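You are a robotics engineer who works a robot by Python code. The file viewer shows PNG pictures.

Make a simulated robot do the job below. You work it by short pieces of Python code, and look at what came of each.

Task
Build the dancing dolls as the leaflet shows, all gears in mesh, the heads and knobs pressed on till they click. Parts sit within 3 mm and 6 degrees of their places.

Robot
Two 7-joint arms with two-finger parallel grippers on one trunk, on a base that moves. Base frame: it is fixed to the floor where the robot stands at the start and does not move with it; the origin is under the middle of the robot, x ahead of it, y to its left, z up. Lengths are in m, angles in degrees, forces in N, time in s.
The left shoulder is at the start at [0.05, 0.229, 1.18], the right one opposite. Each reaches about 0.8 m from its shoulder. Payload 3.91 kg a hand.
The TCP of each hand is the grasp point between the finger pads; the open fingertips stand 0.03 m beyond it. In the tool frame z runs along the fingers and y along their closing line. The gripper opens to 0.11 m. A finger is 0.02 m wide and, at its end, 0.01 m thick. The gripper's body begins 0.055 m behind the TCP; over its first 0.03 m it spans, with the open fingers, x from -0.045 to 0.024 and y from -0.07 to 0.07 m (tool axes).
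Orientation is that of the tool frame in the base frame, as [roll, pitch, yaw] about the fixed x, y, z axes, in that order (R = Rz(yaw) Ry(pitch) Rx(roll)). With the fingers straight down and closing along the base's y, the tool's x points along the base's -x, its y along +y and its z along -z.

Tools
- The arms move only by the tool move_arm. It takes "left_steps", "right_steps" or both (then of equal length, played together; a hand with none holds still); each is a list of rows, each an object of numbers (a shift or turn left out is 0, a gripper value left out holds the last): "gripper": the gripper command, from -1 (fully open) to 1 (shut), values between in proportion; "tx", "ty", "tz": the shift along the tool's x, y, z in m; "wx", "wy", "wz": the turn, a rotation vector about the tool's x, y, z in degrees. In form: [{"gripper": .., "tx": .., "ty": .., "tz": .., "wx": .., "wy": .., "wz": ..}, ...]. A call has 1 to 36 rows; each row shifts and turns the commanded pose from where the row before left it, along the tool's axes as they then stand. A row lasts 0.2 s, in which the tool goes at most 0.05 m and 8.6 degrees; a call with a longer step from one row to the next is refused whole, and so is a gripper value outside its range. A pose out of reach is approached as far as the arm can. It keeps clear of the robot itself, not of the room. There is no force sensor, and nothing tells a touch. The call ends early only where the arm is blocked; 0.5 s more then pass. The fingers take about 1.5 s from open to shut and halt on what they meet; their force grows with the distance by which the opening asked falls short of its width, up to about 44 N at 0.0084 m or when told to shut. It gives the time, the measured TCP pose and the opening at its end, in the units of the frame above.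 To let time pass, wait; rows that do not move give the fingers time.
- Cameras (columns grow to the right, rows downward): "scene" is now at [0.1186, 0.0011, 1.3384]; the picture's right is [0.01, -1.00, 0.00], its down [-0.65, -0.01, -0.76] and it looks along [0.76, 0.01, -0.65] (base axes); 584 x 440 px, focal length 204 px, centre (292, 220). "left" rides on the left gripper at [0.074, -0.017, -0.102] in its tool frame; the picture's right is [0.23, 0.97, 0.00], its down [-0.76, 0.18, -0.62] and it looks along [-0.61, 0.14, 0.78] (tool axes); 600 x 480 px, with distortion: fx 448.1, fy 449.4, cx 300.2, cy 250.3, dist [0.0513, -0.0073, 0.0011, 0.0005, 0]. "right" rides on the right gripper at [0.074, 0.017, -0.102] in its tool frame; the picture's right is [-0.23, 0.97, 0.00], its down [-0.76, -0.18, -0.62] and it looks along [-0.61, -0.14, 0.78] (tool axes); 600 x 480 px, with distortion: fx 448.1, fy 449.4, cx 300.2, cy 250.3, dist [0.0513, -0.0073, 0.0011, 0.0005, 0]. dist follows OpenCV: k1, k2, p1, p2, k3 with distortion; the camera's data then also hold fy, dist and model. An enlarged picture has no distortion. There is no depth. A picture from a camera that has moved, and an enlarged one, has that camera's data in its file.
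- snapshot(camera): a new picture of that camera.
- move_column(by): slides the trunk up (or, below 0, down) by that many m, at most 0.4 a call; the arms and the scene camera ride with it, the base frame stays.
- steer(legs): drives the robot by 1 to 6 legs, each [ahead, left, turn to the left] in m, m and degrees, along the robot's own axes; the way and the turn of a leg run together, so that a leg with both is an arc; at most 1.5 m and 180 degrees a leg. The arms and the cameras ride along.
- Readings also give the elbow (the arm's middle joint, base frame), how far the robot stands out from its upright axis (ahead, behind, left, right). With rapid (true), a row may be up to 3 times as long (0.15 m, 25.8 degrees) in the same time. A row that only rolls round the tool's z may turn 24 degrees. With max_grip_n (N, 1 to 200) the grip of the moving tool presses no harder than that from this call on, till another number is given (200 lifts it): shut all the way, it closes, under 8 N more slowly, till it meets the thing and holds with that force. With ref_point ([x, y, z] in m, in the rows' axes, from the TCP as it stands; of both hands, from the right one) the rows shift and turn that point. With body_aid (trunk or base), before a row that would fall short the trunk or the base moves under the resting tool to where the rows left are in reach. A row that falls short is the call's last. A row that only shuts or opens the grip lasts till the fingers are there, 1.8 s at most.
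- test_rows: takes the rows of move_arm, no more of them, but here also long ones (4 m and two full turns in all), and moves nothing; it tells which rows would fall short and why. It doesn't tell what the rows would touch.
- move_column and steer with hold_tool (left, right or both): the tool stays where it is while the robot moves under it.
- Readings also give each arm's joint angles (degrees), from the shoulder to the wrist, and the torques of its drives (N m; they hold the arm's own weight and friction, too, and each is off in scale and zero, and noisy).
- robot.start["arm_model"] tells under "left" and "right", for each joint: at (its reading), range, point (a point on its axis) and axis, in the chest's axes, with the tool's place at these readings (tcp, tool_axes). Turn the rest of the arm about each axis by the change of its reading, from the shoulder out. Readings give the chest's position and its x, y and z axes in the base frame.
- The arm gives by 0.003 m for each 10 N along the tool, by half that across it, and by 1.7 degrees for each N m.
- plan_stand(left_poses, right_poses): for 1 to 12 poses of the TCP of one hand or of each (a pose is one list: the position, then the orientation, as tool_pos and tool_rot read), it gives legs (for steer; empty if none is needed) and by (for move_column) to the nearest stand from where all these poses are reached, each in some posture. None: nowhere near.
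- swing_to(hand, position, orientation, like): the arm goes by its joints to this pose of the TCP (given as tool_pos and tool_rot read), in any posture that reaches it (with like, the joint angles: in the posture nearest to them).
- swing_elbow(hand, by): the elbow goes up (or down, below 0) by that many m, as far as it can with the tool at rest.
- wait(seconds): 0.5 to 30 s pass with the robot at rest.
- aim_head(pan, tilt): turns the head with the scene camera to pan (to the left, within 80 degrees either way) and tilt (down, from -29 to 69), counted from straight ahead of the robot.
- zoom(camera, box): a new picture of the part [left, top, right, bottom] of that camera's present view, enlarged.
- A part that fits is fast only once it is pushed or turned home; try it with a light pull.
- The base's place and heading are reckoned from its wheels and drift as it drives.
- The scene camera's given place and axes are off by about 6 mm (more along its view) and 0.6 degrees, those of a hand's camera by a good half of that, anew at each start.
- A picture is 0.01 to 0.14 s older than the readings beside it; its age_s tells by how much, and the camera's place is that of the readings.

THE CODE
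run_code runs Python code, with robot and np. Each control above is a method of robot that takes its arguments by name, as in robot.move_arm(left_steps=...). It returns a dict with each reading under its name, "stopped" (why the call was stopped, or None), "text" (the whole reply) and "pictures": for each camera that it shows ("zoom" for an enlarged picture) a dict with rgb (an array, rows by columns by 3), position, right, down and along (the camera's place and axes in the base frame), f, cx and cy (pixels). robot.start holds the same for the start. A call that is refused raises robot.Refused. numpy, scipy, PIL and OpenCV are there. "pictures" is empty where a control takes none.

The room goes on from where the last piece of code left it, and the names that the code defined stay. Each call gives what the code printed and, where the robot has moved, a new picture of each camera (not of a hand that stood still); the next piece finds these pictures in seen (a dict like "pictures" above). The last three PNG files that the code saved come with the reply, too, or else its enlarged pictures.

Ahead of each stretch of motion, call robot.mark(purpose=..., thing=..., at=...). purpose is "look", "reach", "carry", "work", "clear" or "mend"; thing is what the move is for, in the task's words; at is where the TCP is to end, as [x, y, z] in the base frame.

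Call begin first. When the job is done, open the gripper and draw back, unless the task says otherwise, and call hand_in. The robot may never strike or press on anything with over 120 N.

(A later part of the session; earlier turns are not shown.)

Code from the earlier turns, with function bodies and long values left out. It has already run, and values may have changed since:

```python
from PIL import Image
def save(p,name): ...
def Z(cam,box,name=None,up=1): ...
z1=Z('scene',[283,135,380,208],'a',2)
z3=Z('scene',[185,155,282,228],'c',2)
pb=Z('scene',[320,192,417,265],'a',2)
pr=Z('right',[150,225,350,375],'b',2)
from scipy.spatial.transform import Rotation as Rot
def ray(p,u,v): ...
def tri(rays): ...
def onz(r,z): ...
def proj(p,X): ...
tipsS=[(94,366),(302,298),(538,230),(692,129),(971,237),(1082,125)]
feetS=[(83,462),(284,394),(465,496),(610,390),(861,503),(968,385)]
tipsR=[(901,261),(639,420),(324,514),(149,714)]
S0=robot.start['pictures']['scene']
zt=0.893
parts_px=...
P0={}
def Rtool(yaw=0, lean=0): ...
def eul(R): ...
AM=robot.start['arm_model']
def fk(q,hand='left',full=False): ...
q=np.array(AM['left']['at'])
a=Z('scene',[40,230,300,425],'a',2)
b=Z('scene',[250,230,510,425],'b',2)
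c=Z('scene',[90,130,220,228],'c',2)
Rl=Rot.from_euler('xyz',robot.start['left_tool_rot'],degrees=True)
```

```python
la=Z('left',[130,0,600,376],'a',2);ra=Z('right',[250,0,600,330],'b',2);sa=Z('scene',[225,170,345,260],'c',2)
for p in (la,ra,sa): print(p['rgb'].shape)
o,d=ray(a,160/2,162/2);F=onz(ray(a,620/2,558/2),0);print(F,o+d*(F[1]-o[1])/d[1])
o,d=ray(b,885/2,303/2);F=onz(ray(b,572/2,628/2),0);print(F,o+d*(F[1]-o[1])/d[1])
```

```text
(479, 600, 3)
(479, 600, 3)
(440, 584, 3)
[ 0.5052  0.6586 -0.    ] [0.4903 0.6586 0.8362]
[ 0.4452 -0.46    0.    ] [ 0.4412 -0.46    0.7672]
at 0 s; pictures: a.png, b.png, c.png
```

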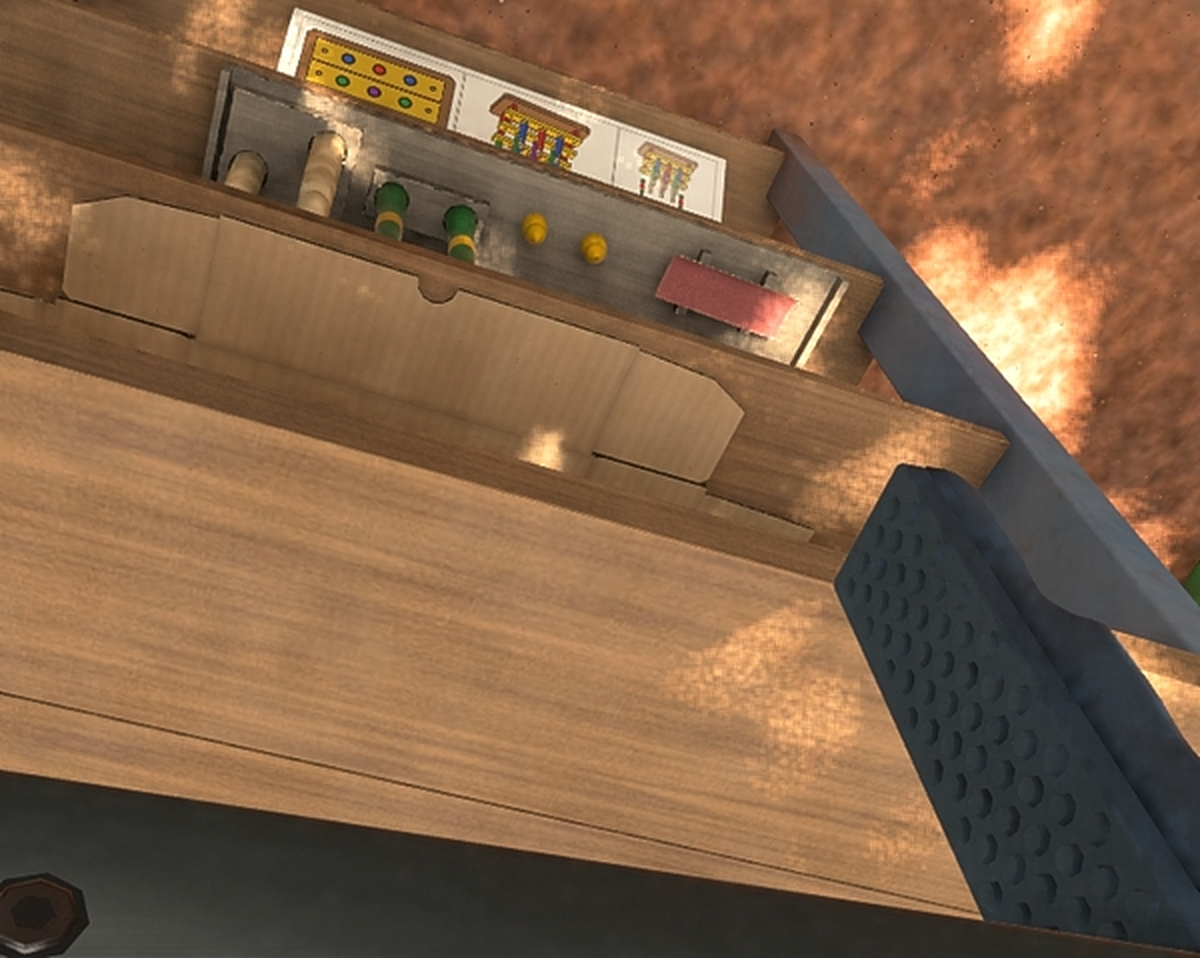

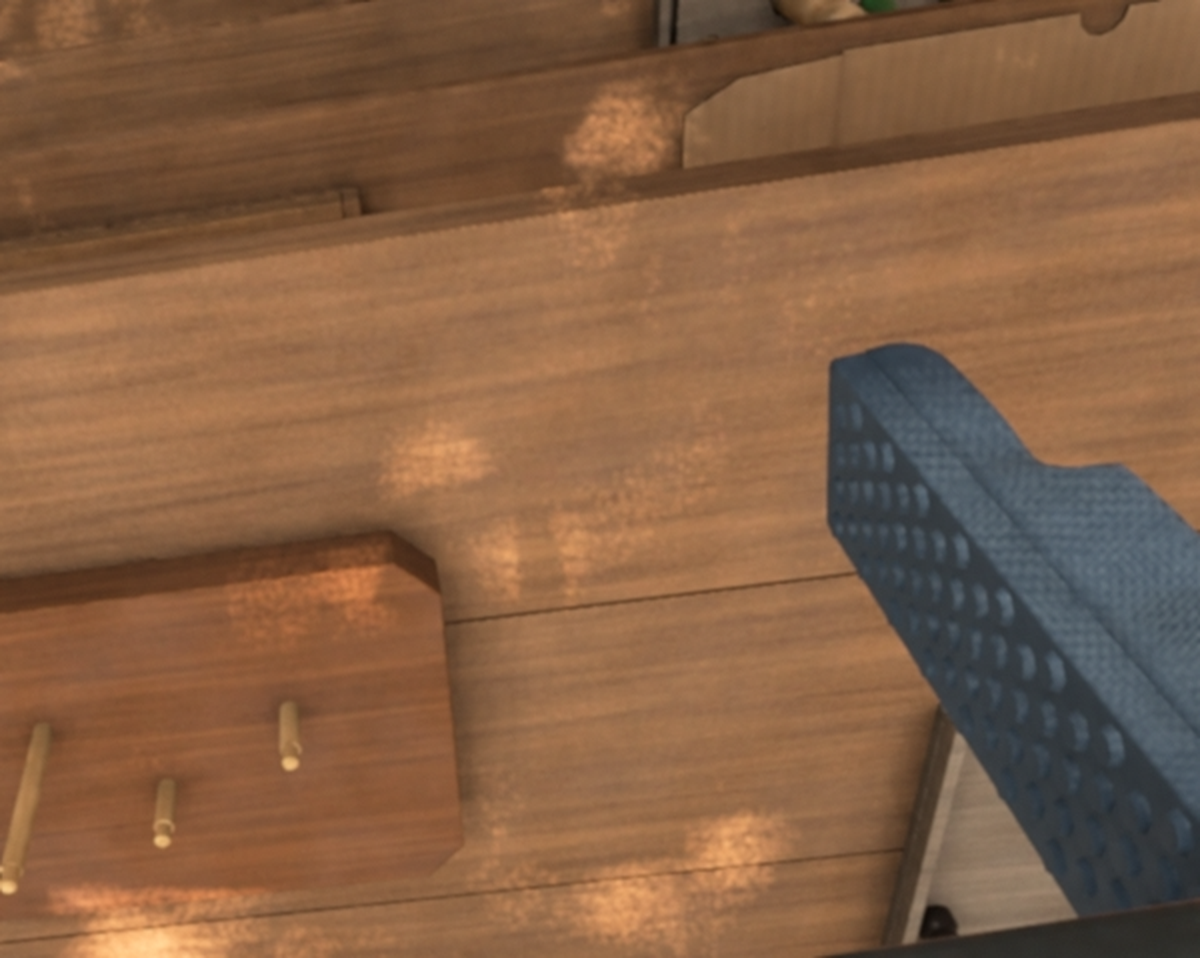

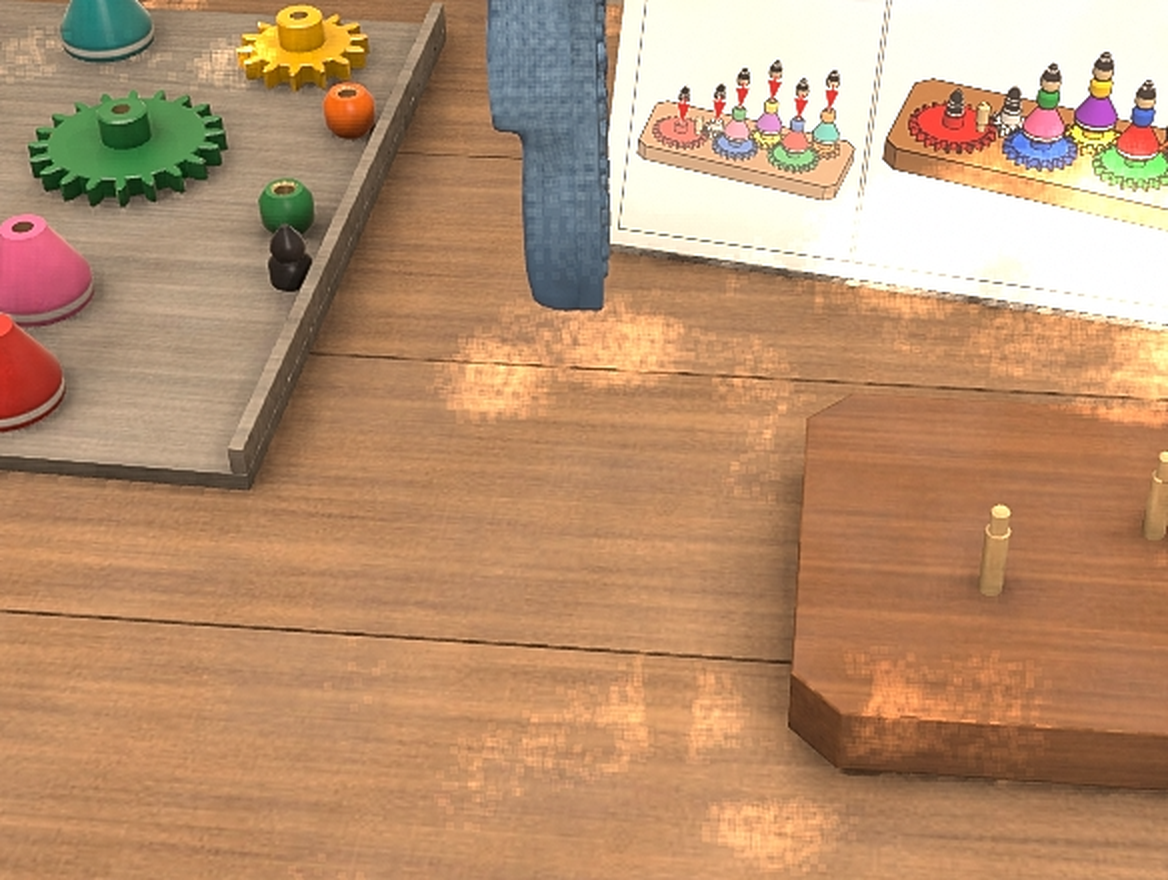

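```python
from scipy.optimize import least_squares
def adj(p,e):
    R=Rot.from_rotvec(e[3:]);q=dict(p);q['position']=np.array(p['position'])+e[:3]
    for k in('right','down','along'):q[k]=R.apply(np.array(p[k]))
    return q
pts={'leg':[(0,a,(628,560)),(1,la,(779,129))],
'notch':[(0,a,(766,317)),(1,la,(436,303)),(2,ra,(1103,34))],
'c1':[(0,a,(558,290)),(1,la,(744,412))],'c2':[(0,a,(998,330)),(1,la,(73,204)),(2,ra,(686,116))],
'y1':[(0,a,(715,403)),(1,la,(594,249))],'y2':[(0,a,(759,407)),(1,la,(535,229))],
'l1':[(0,a,(662,521)),(1,la,(726,160))],'l2':[(0,a,(997,556)),(1,la,(296,9))],
'tp':[(0,sa,(311,353)),(2,ra,(902,850))],'b1':[(0,sa,(791,727)),(2,ra,(436,557))],'b2':[(0,sa,(840,768)),(2,ra,(391,533))]}
for i in range(4): pts['t%d'%i]=[(0,pb,tipsS[i]),(2,pr,tipsR[i])]
lines=[[(1,la,(0,693)),(1,la,(975,912)),(0,sa,(0,611)),(0,sa,(790,662)),(2,ra,(450,623)),(2,ra,(855,575))],
[(1,la,(0,352)),(1,la,(833,585)),(2,ra,(0,294)),(2,ra,(1200,119)),(0,a,(103,135)),(0,a,(1160,216)),(0,b,(925,277))]]
def res(x,out=False):
    E=x[:18].reshape(3,6);z,ang,c0,c1=x[18:];r=[];X={}
    for n,ob in pts.items():
        rs=[ray(adj(p,E[c]),*np.array(uv)/2) for c,p,uv in ob];P,_=tri(rs);X[n]=P
        for o,d in rs: r+=list(np.cross((P-o)/np.linalg.norm(P-o),d)/0.0015)
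    r.append(X['leg'][2]/0.01)
    for n in('tp','b1','b2'): r.append((X[n][2]-z)/0.004)
    for L,cc in zip(lines,(c0,c1)):
        for c,p,uv in L:
            P=onz(ray(adj(p,E[c]),*np.array(uv)/2),z);r.append((P[0]-ang*P[1]-cc)/0.001)
    for c,s in enumerate((1,.55,.55)): r+=list(E[c,:3]/(.004*s))+list(E[c,3:]/(np.radians(.4)*s))
    return X if out else np.array(r)
s=least_squares(res,np.r_[np.zeros(18),0.89,0.07,0.55,0.42],x_scale=0.01)
print(s.cost,s.x[:18].reshape(3,6),s.x[18:],np.sqrt(np.diag(np.linalg.inv(s.jac.T@s.jac)))[18:])
X=res(s.x,True);print(X);E0=s.x[:6];zt=s.x[18]
for n,(p,uv,h) in parts_px.items():
    P0[n]=onz(ray(adj(p,E0),*np.array(uv)/2),zt+.006+h); print(n,P0[n])
PG0=np.array([onz(ray(adj(pb,E0),*np.array(feetS[i])/2),zt+0.026) for i in range(6)]);print(PG0)
```

```text
10.81991664124159 [[-0.0033  0.0042 -0.0001  0.0048  0.0055 -0.0004]
 [ 0.0023 -0.0001  0.0008 -0.001  -0.0052  0.0007]
 [-0.0013 -0.0011 -0.0008 -0.0001  0.0034  0.0019]] [0.8753 0.0835 0.5724 0.4214] [0.0053 0.0033 0.0047 0.003 ]
{'leg': array([0.4919, 0.6583, 0.001 ]), 'notch': array([0.4833, 0.3077, 0.6381]), 'c1': array([0.5088, 0.4924, 0.633 ]), 'c2': array([0.4744, 0.12  , 0.639 ]), 'y1': array([0.5111, 0.4273, 0.4159]), 'y2': array([0.5077, 0.3829, 0.415 ]), 'l1': array([0.5119, 0.5942, 0.0824]), 'l2': array([0.4766, 0.1769, 0.0872]), 'tp': array([0.7384, 0.1489, 0.8739]), 'b1': array([ 0.536 , -0.0303,  0.8807]), 'b2': array([ 0.5277, -0.0454,  0.8712]), 't0': array([ 0.5767, -0.095 ,  0.9344]), 't1': array([ 0.602 , -0.1511,  0.9357]), 't2': array([ 0.5643, -0.1898,  0.9876]), 't3': array([ 0.6035, -0.237 ,  0.9882])}
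g_blue [0.9753 0.4775 0.8893]
g_orange [0.9667 0.3632 0.8893]
g_red [0.785  0.4099 0.8893]
g_white [0.7585 0.557  0.8893]
g_green [0.8734 0.2469 0.8893]
g_yellow [0.9616 0.1829 0.8893]
s_purple [0.8844 0.3652 0.8813]
s_teal [0.987  0.2824 0.8813]
s_pink [0.7704 0.2629 0.8813]
s_red [0.7026 0.2585 0.8813]
b_blue [0.918  0.5668 0.8893]
b_yellow [0.8183 0.5711 0.8893]
b_orange [0.899  0.153  0.8893]
b_green [0.8194 0.1689 0.8893]
h1 [0.8738 0.5252 0.8913]
h2 [0.8436 0.4946 0.8913]
h3 [0.872  0.4507 0.8913]
h4 [0.7366 0.3327 0.8913]
k1 [0.7046 0.3323 0.8813]
k2 [0.7795 0.1631 0.8813]
[[ 0.5768 -0.0956  0.9013]
 [ 0.6034 -0.1521  0.9013]
 [ 0.5649 -0.191   0.9013]
 [ 0.6056 -0.2391  0.9013]
 [ 0.5631 -0.2904  0.9013]
 [ 0.6083 -0.3349  0.9013]]
at 0 s; pictures: none, as the robot has not moved
```

```python
def pose_of(r,h='left'): return np.array(r[h+'_tool_pos']),Rot.from_euler('xyz',r[h+'_tool_rot'],degrees=True)
def mkrows(p0,R0,poses):
    rows=[]
    for p,R in poses:
        d=R0.inv().apply(np.array(p)-p0);w=(R0.inv()*R).as_rotvec(degrees=True)
        rows.append(dict(tx=float(d[0]),ty=float(d[1]),tz=float(d[2]),wx=float(w[0]),wy=float(w[1]),wz=float(w[2])));p0,R0=np.array(p),R
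    return rows
B=np.array([0.129,0.176,0]);H=-68;Rb=Rot.from_euler('z',H,degrees=True)
def toc(p,R): return Rb.inv().apply(np.array(p)-B),Rb.inv()*R
lim=np.array(AM['left']['range'])
def ik(p,R,q0,chest=np.array([0,0,1.18]),Rc=Rot.identity(),w=None):
    pc=Rc.inv().apply(p-chest);Rm=(Rc.inv()*R).as_matrix()
    w=np.array([3,.1,.1,.1,.1,.1,.1]) if w is None else w
    def f(q):
        T,Rt=fk(q);return np.r_[(T-pc)*1000,Rot.from_matrix(Rt@Rm.T).as_rotvec(degrees=True)*3,(q-q0)*0.01*w]
    s=least_squares(f,np.clip(q0,lim[:,0]+1,lim[:,1]-1),bounds=(lim[:,0],lim[:,1]));return s.x,np.linalg.norm(s.fun[:6])
def tipPose(tip,yaw,lean):
    R=Rtool(yaw,lean);return np.array(tip)-R.apply([0,0,0.03]),R
S=B+Rb.apply([0.05,0.229,0]);print(S)
for n,P,z,L in [(k,P0[k],0.892,L) for k,L in [('g_red',0),('g_white',0),('g_blue',20),('g_orange',9),('s_teal',10),('g_yellow',4),('s_red',0)]]+[('p%d'%i,PG0[i],1.01,L) for i,L in [(0,0),(2,20),(5,9)]]:
    az=np.degrees(np.arctan2(P[1]-S[1],P[0]-S[0]))
    for fl in (0,180):
        p,R=toc(*tipPose([P[0],P[1],z],az+fl,L if fl==0 else -L))
        q,e=ik(p,R,np.array([95,az-H+20,-80,50,0,80,-150+fl]));print(n,round(az),fl,q.round(0),round(e,2))
p0,R0=pose_of(robot.start)
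seq=[toc(*tipPose([0.62,0.2,1.0],20,0)),toc(*tipPose([0.785,0.41,0.892],60,0)),toc(*tipPose([0.65,0.15,1.02],20,0)),toc(*tipPose([0.577,-0.096,0.91],0,0)),toc(*tipPose([0.65,0.15,1.02],20,0)),toc(*tipPose([0.975,0.478,0.892],28,21)),toc(*tipPose([0.65,0.15,1.02],0,10)),toc(*tipPose([0.608,-0.335,1.0],-50,9))]
print(robot.test_rows(left_steps=mkrows(p0,R0,seq))['text'])
```

```text
[0.3601 0.2154 0.    ]
g_red 25 0 [  95.  135. -102.   86.  -93.   81. -135.] 0.0
g_red 25 180 [  95.  135. -102.   86.  -93.   81.   45.] 0.0
g_white 41 0 [  95.  142. -101.   68.  -91.   82. -145.] 0.0
g_white 41 180 [  95.  142. -101.   68.  -91.   82.   35.] 0.0
g_blue 23 0 [  95.  105. -121.   30.  -73.   57. -163.] 0.0
g_blue 23 180 [  95.  105. -121.   30.  -73.   57.   17.] 0.0
g_orange 14 0 [  95.   98. -117.   35.  -75.   69. -162.] 0.0
g_orange 14 180 [  95.   98. -117.   35.  -75.   69.   18.] 0.0
s_teal 6 0 [  95.   89. -121.   33.  -70.   67. -164.] 0.0
s_teal 6 180 [  95.   89. -121.   33.  -70.   67.   16.] 0.0
g_yellow -3 0 [  95.   82. -119.   37.  -71.   73. -162.] 0.0
g_yellow -3 180 [  95.   82. -119.   37.  -71.   72.   18.] 0.0
s_red 7 0 [  95.  133. -105.  117.  -98.   82. -119.] 0.0
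s_red 7 180 [  95.  132. -105.  117.  -98.   82.   61.] 0.0
p0 -55 0 [  95.   67.  -87.  110.  -85.   97. -123.] 0.0
p0 -55 180 [ 95.  67. -87. 110. -85.  97.  57.] 0.0
p2 -63 0 [  95.   59.  -89.  110. -103.   83. -123.] 0.0
p2 -63 180 [  95.   59.  -89.  110. -103.   83.   57.] 0.0
p5 -66 0 [  95.   26.  -91.   49.  -91.   86. -155.] 0.0
p5 -66 180 [ 95.  26. -91.  49. -91.  86.  25.] 0.0
every row is in reach
at 0 s; pictures: scene
```

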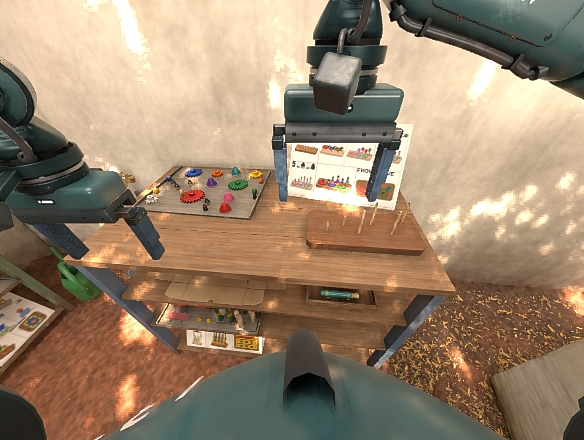

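```python
th=np.radians(-68.2);V=np.array([[np.sin(th),-(1-np.cos(th))],[1-np.cos(th),np.sin(th)]])/th
D=Rot.from_euler('z',-0.2,degrees=True).apply([0.128+0.0023,0.178+0.0021,0])[:2]
al=np.linalg.solve(V,D);print(al)
robot.mark(purpose='reach',thing='gears on the tray',at=[0.50,0.0,1.12])
r=robot.steer(legs=[[float(al[0]),float(al[1]),-68.2]]);print(r['text'])
```

```text
[0.0082 0.2358]
time: 3.4
left_tool_pos: [0.5029, 0.001, 1.1192]
left_tool_rot: [179.9, 0.0, 114.0]
left_gripper_width: 0.1101
left_joint angles: [-11.0, 123.6, 27.8, 129.3, -55.6, 79.6, -132.4]
left_joint torques: [5.34, 4.01, 4.98, -4.01, 0.04, 0.1, -0.13]
left_elbow: [0.6095, 0.2805, 1.3529]
right_tool_pos: [0.2305, -0.1608, 1.2005]
right_tool_rot: [179.9, -0.1, 114.0]
right_gripper_width: 0.1101
right_joint angles: [114.6, 22.2, -77.7, 102.7, -62.2, 104.6, -93.2]
right_joint torques: [11.44, 1.16, 5.36, -2.56, 0.03, -0.01, 0.03]
right_elbow: [-0.0432, -0.2434, 1.3047]
trunk travel left (down, up): [-0.4, 0.103]
robot x, y, heading: [0.1243, 0.1748, -66.0]
stands out: [0.396, 0.295, 0.555, 0.387]
chest position: [0.1249, 0.1749, 1.181]
chest axes: [[0.4085, -0.9128, -0.0001], [0.9128, 0.4085, 0.0003], [-0.0003, -0.0002, 1.0]]
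head pan, tilt: [0.7, 40.3]
at 3 s; pictures: scene, right, left
```

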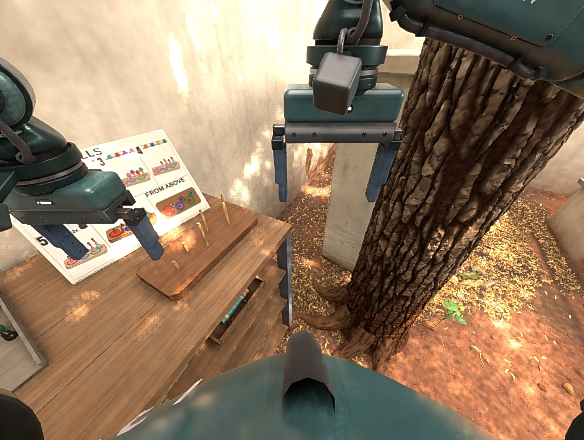

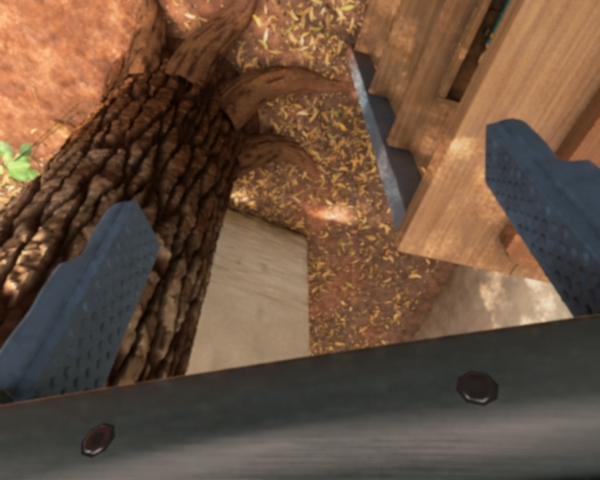

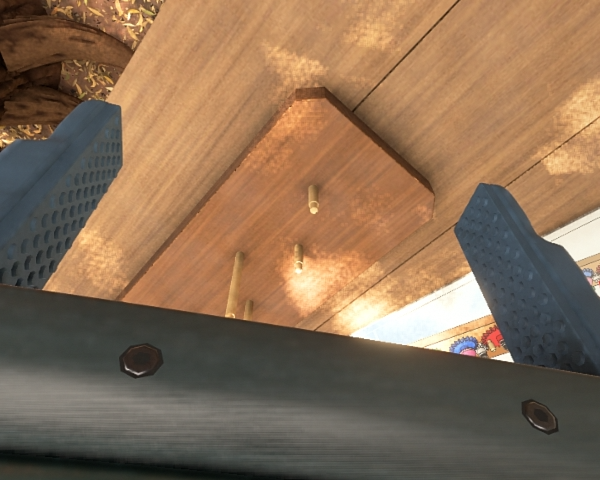

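```python
cur=r
OBS=[]  # log of pictures with readings
def snapZ(cam,box,name=None,up=2):
    r=robot.zoom(camera=cam,box=[float(x) for x in box]);p=dict(r['pictures']['zoom']);p['cam']=cam;p['read']=cur
    if name:
        im=Image.fromarray(p['rgb']);im.resize((int(im.width*up),int(im.height*up)),Image.LANCZOS).save(name+'.png')
    OBS.append(p);p['id']=len(OBS)-1;return p
s1=snapZ('scene',[150,190,260,273],'a');s2=snapZ('scene',[90,125,220,223],'b');l1=snapZ('left',[200,175,380,325],'c')
print(robot.zoom(camera='left',box=[200,175,380,325]).keys())
print({k:v for k,v in seen['left'].items() if k!='rgb'});print({k:v for k,v in l1.items() if k not in('rgb','read')})
print(cur['left_tool_pos'],cur['left_tool_rot'])
print(robot.snapshot(camera='left').keys())
```

```text
dict_keys(['stopped', 'text', '3.21 times; it has an f, cx and cy of its own', 'pictures'])
{'position': array([0.4569, 0.0593, 1.2215]), 'right': array([ 0.7963,  0.6048, -0.0011]), 'down': array([ 0.4738, -0.6227,  0.6228]), 'along': array([ 0.3759, -0.4965, -0.7824]), 'f': 448.1, 'cx': 300.2, 'cy': 250.3, 'fy': 449.4, 'dist': array([ 0.0513, -0.0073,  0.0011,  0.0005,  0.    ]), 'model': 'radial', 'age_s': 0.046}
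{'position': array([0.4569, 0.0593, 1.2215]), 'right': array([ 0.7963,  0.6048, -0.0011]), 'down': array([ 0.4738, -0.6227,  0.6228]), 'along': array([ 0.3759, -0.4965, -0.7824]), 'f': 1436.5, 'cx': 332.4, 'cy': 240.3, 'age_s': 0.046, 'cam': 'left', 'id': 2}
[0.5029, 0.001, 1.1192] [179.9, 0.0, 114.0]
dict_keys(['stopped', 'text', 'taken', 'pictures'])
at 3 s; pictures: a.png, b.png, c.png
```

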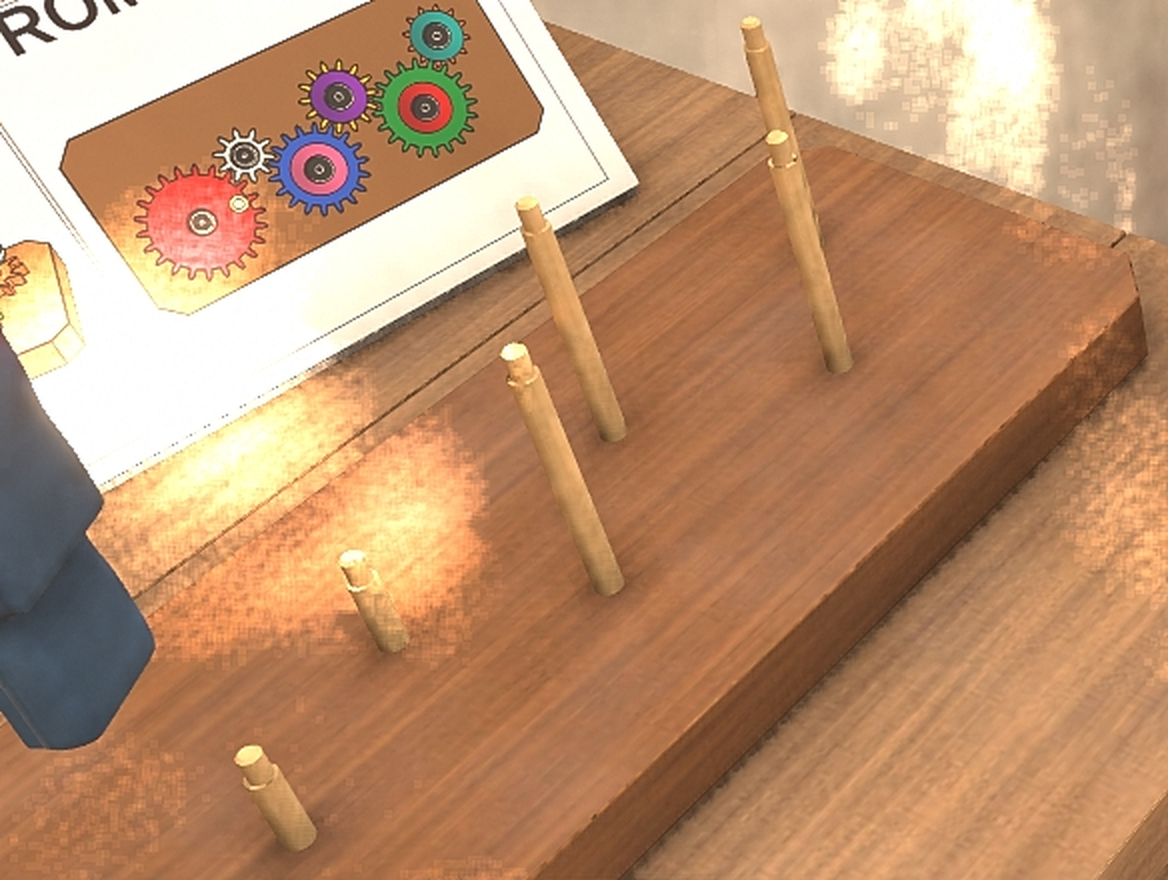

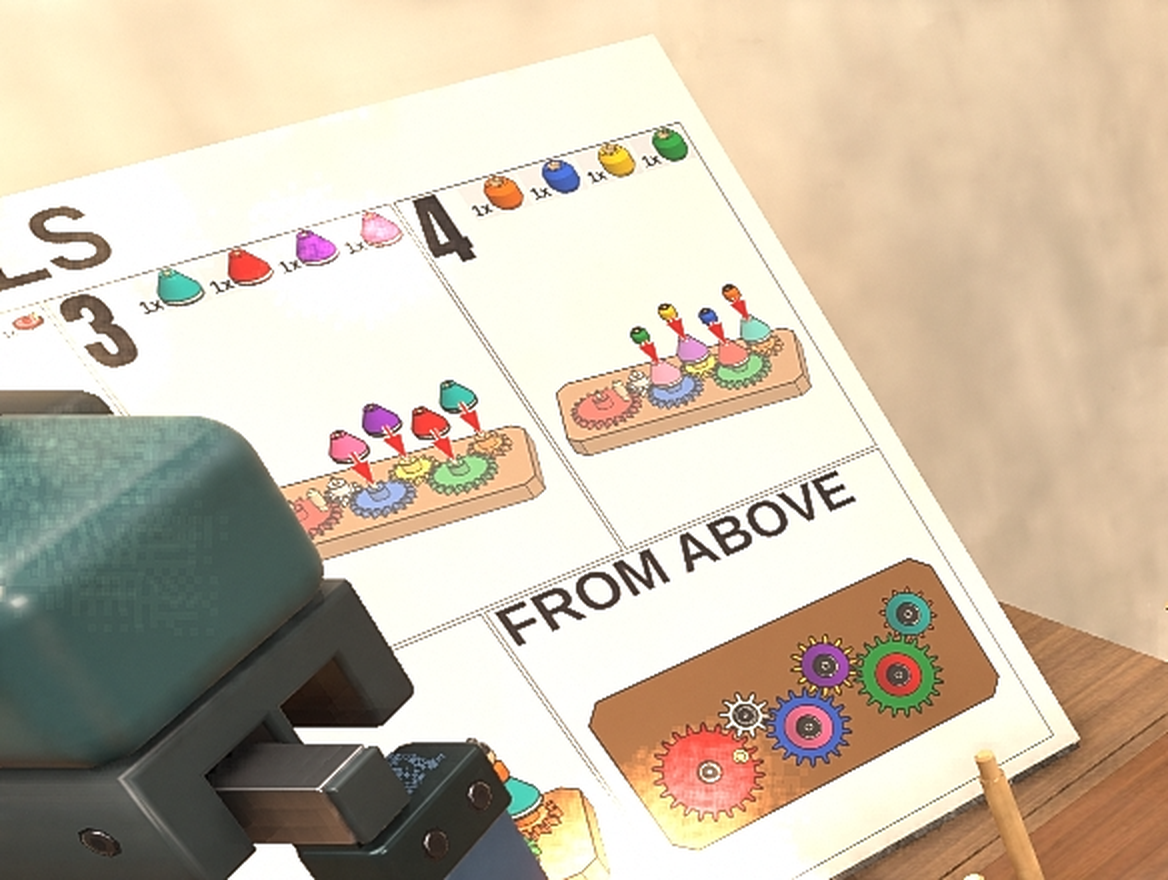

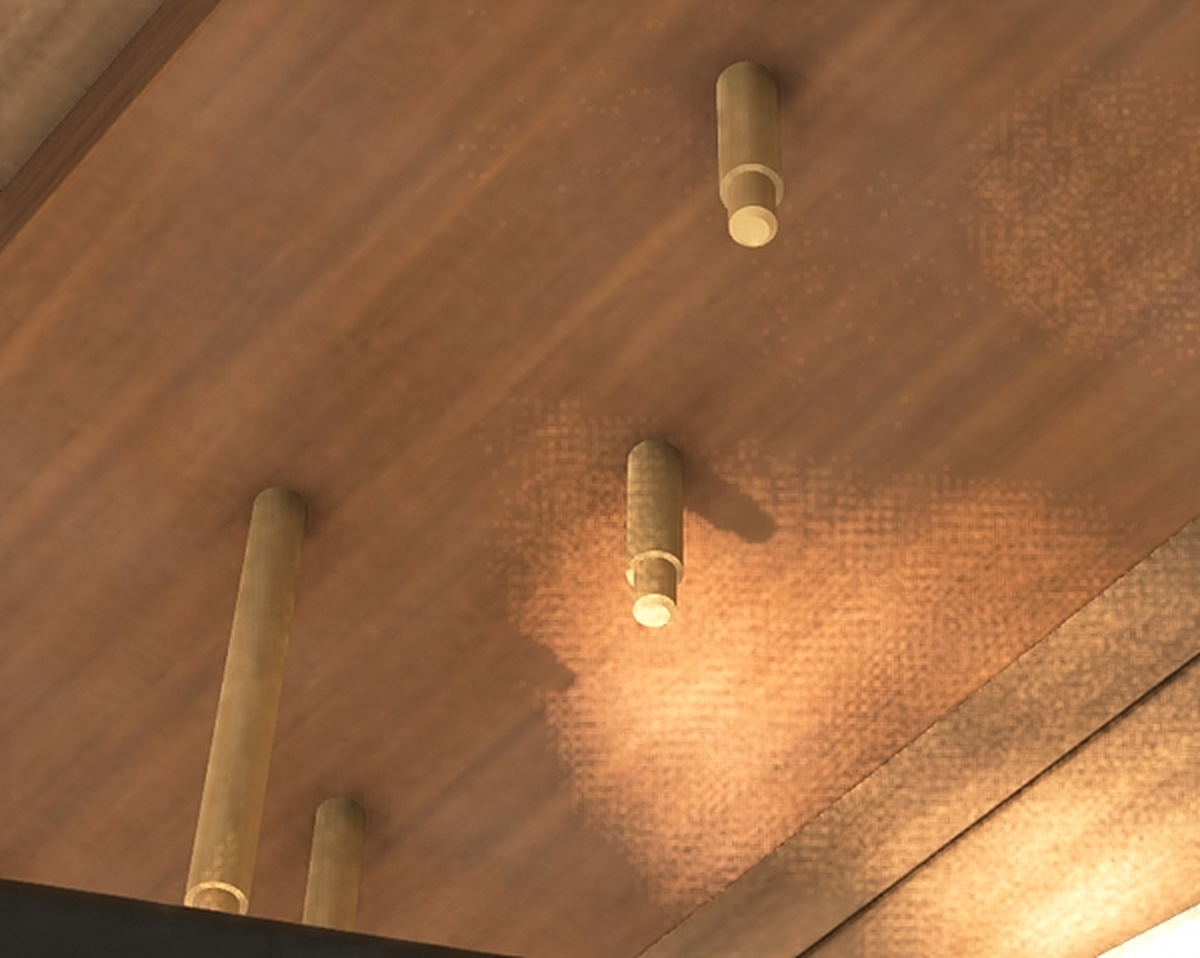

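```python
from scipy.spatial.transform import Slerp
from scipy.ndimage import gaussian_filter1d
l1b=snapZ('left',[110,70,450,340])
def gcmd(w): return float(np.clip(1-w/0.055,-1,1))
CMD=list(pose_of(cur))   # my own book of the commanded pose
GW=[0.11]
def plan(wps,v=0.04,w=7.0,smooth=0.025,start=None,nmin=1):
    p0,R0=start or CMD
    P=[np.array(p0)];Rs=[R0]
    for p,R in wps:P.append(np.array(p,float));Rs.append(R)
    L=[max(np.linalg.norm(P[i+1]-P[i]),np.degrees((Rs[i].inv()*Rs[i+1]).magnitude())*v/w,1e-6) for i in range(len(wps))]
    s=np.r_[0,np.cumsum(L)];N=600;u=np.linspace(0,s[-1],N)
    X=np.stack([np.interp(u,s,np.array(P)[:,k]) for k in range(3)],1)
    Q=Slerp(s,Rot.concatenate(Rs))(np.clip(u,0,s[-1])).as_quat()
    for i in range(1,N):
        if Q[i]@Q[i-1]<0:Q[i]*=-1
    if len(wps)>1 and smooth>0:
        A=np.c_[X,Q];E=np.r_[2*A[0]-A[:0:-1],A,2*A[-1]-A[-2::-1]]
        A=gaussian_filter1d(E,smooth/s[-1]*N*0.5,axis=0)[N-1:2*N-1];X,Q=A[:,:3],A[:,3:]
        X[-1]=P[-1];Q[-1]=Rs[-1].as_quat()*np.sign(Rs[-1].as_quat()@Q[-2])
    n=nmin
    while True:
        wt=np.array([min(1,(i+1)/2.5,(n-i)/3.0) for i in range(n)])
        if s[-1]/wt.sum()*wt.max()<=v:break
        n+=1
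    f=np.cumsum(wt)/wt.sum()*(N-1)
    it=lambda A,x:np.array([np.interp(x,np.arange(N),A[:,k]) for k in range(A.shape[1])])
    return [(it(X,x),Rot.from_quat(it(Q,x))) for x in f]
def yawlean(R):
    M=R.as_matrix();yaw=np.degrees(np.arctan2(-M[0,1],M[1,1]));h=np.array([np.cos(np.radians(yaw)),np.sin(np.radians(yaw)),0])
    return yaw,np.degrees(np.arcsin(M[:,2]@h)),np.degrees(np.arcsin(M[2,1]))
def tipof(p,R): return p+R.apply([0,0,0.03])
def status():
    p,R=pose_of(cur)
    print('t',cur['time'],'stop',cur['stopped'],'tip',tipof(p,R),'yaw,lean,roll',np.round(yawlean(R),2),'meas-cmd mm',((p-CMD[0])*1000).round(1),(R*CMD[1].inv()).as_rotvec(degrees=True).round(2),'w',cur['left_gripper_width'])
    print('   q',cur['left_joint angles'],'elbow',cur['left_elbow'],'chest',cur['chest position'],'tq',cur['left_joint torques'])
def run(poses,grip=None,gat=0,test=True,**kw):
    global cur
    rows=mkrows(CMD[0],CMD[1],poses)
    if grip is not None: rows[min(gat,len(rows)-1)]['gripper']=gcmd(grip);GW[0]=grip
    assert len(rows)<=36,len(rows)
    if test:
        t=robot.test_rows(left_steps=rows)['text']
        if 'every row is in reach' not in t: raise Exception(t)
    cur=robot.move_arm(left_steps=rows,**kw)
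    CMD[0],CMD[1]=np.array(poses[-1][0]),poses[-1][1]
    if cur['stopped']: print(cur['text'])
    status();return cur
def go(wps,grip=None,gat=0,purpose=None,thing=None,kw={},**k):
    if purpose: robot.mark(purpose=purpose,thing=thing,at=[float(x) for x in wps[-1][0]])
    return run(plan(wps,**k),grip,gat,**kw)
go([tipPose([0.66,0.32,1.06],5,0)],purpose='reach',thing='white gear')
t1=snapZ('left',[60,0,560,400],'a')
s3=snapZ('scene',[10,125,220,285],'b')
```

```text
t 6.8 stop None tip [0.6564 0.3198 1.0577] yaw,lean,roll [ 5.  -0.3 -0.2] meas-cmd mm [-3.5 -0.1 -2.3] [-0.23  0.28  0.  ] w 0.1101
   q [72.7, 146.7, -68.6, 121.5, -71.3, 92.2, -131.3] elbow [0.4296, 0.5131, 1.2607] chest [0.1258, 0.177, 1.1785] tq [-2.01, 2.2, 6.28, -2.17, 0.07, 0.06, -0.13]
at 7 s; pictures: scene, left, a.png, b.png
```

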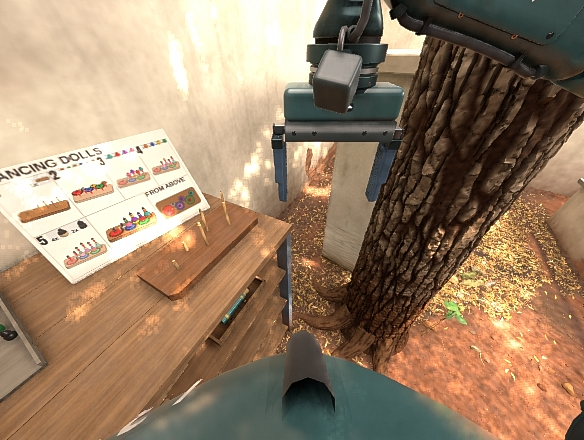

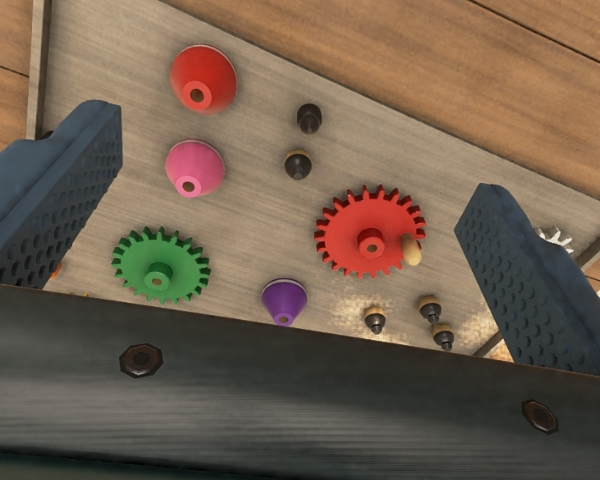

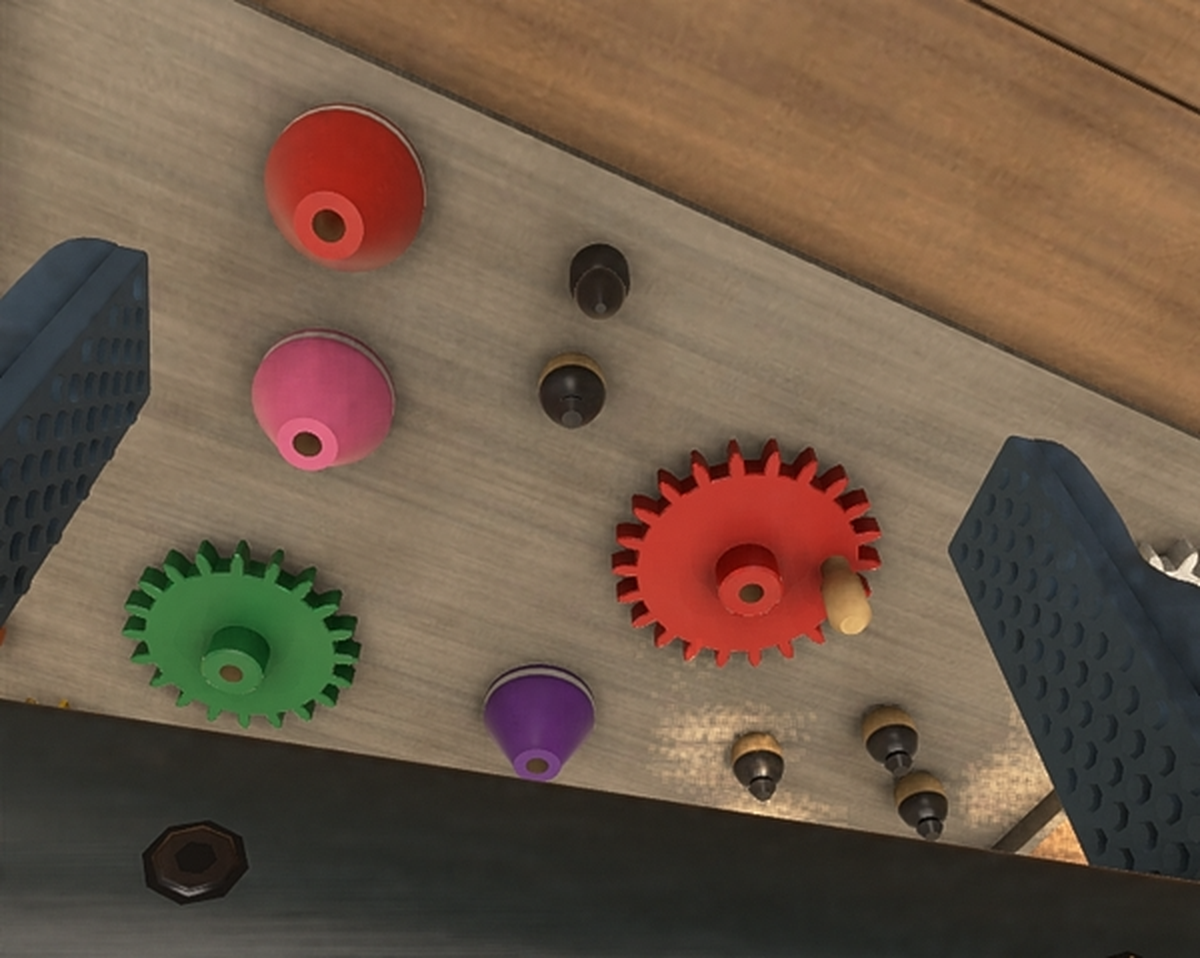

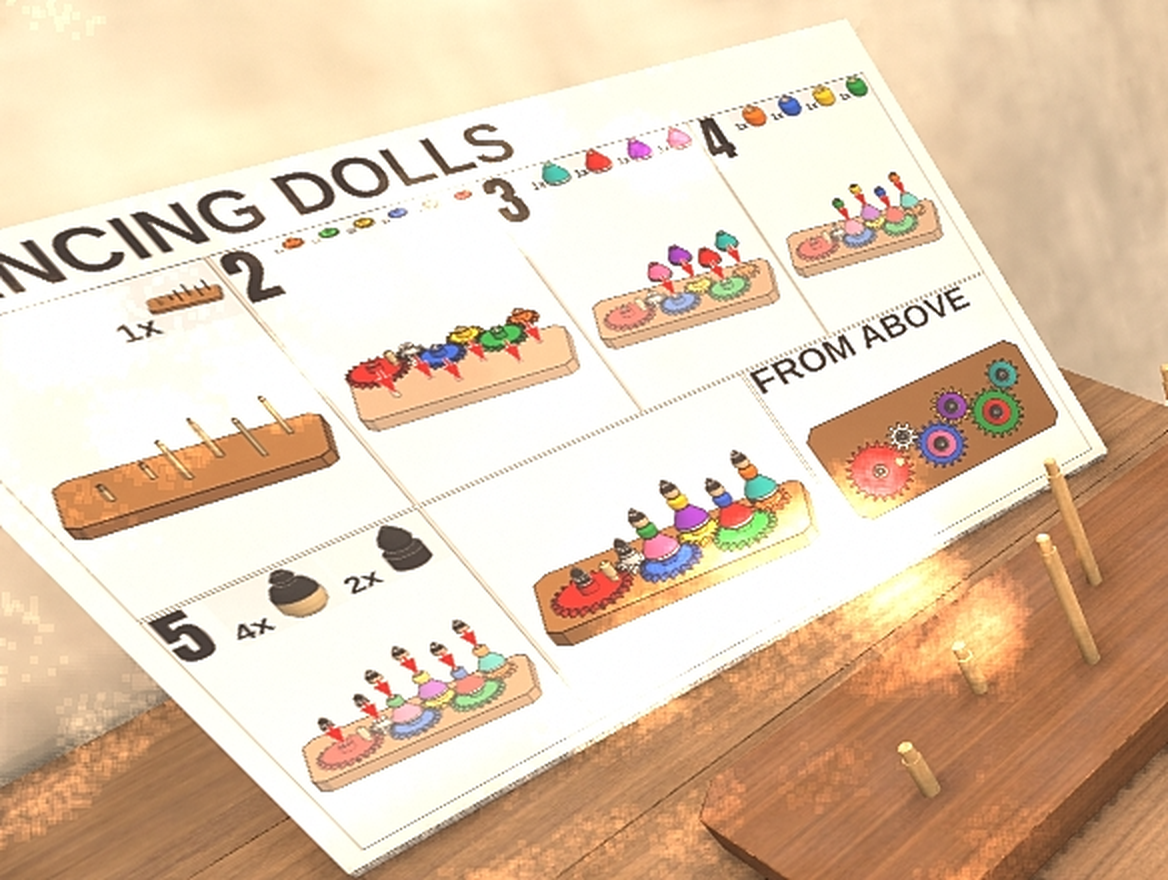

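```python
fa=snapZ('left',[60,90,170,178],'a');fb=snapZ('left',[425,170,535,258],'b')
print({k:v for k,v in fa.items() if k not in('rgb','read')});print({k:v for k,v in fb.items() if k not in('rgb','read')})
def camR(p): 
    U,_,Vt=np.linalg.svd(np.array([p['right'],p['down'],p['along']]).T);return U@Vt
for p,rd in [(robot.start['pictures']['left'],robot.start),(l1,l1['read']),(t1,t1['read'])]:
    tp,tR=pose_of(rd);print(tR.inv().apply(np.array(p['position'])-tp),(tR.inv()*Rot.from_matrix(camR(p))).as_rotvec(degrees=True))
tp,tR=pose_of(cur)
for p,sy in((fa,-1),(fb,1)): print(proj(p,tp+tR.apply([[0.01,sy*0.05505,0.03],[-0.01,sy*0.05505,0.03]]))*2)
fc=snapZ('left',[310,175,435,285],'c')
```

```text
{'position': array([0.5855, 0.2971, 1.188 ]), 'right': array([-0.3096,  0.9508, -0.0018]), 'down': array([0.7463, 0.2442, 0.6193]), 'along': array([ 0.5892,  0.1904, -0.7851]), 'f': 2458.3, 'cx': 1303.9, 'cy': 869.3, 'age_s': 0.04, 'cam': 'left', 'id': 6}
{'position': array([0.5855, 0.2971, 1.188 ]), 'right': array([-0.3096,  0.9508, -0.0018]), 'down': array([0.7463, 0.2442, 0.6193]), 'along': array([ 0.5892,  0.1904, -0.7851]), 'f': 2458.3, 'cx': -675.8, 'cy': 437.1, 'age_s': 0.04, 'cam': 'left', 'id': 7}
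[ 0.0739 -0.0171 -0.1019] [-32.4175 -25.87    74.0117]
[ 0.072  -0.0181 -0.1023] [-32.3662 -25.8605  73.64  ]
[ 0.0732 -0.0169 -0.0999] [-32.5492 -25.8416  73.8562]
[[725.2448 291.8322]
 [730.0234 922.2174]]
[[475.0461 212.275 ]
 [201.4572 723.5018]]
at 7 s; pictures: a.png, b.png, c.png
```

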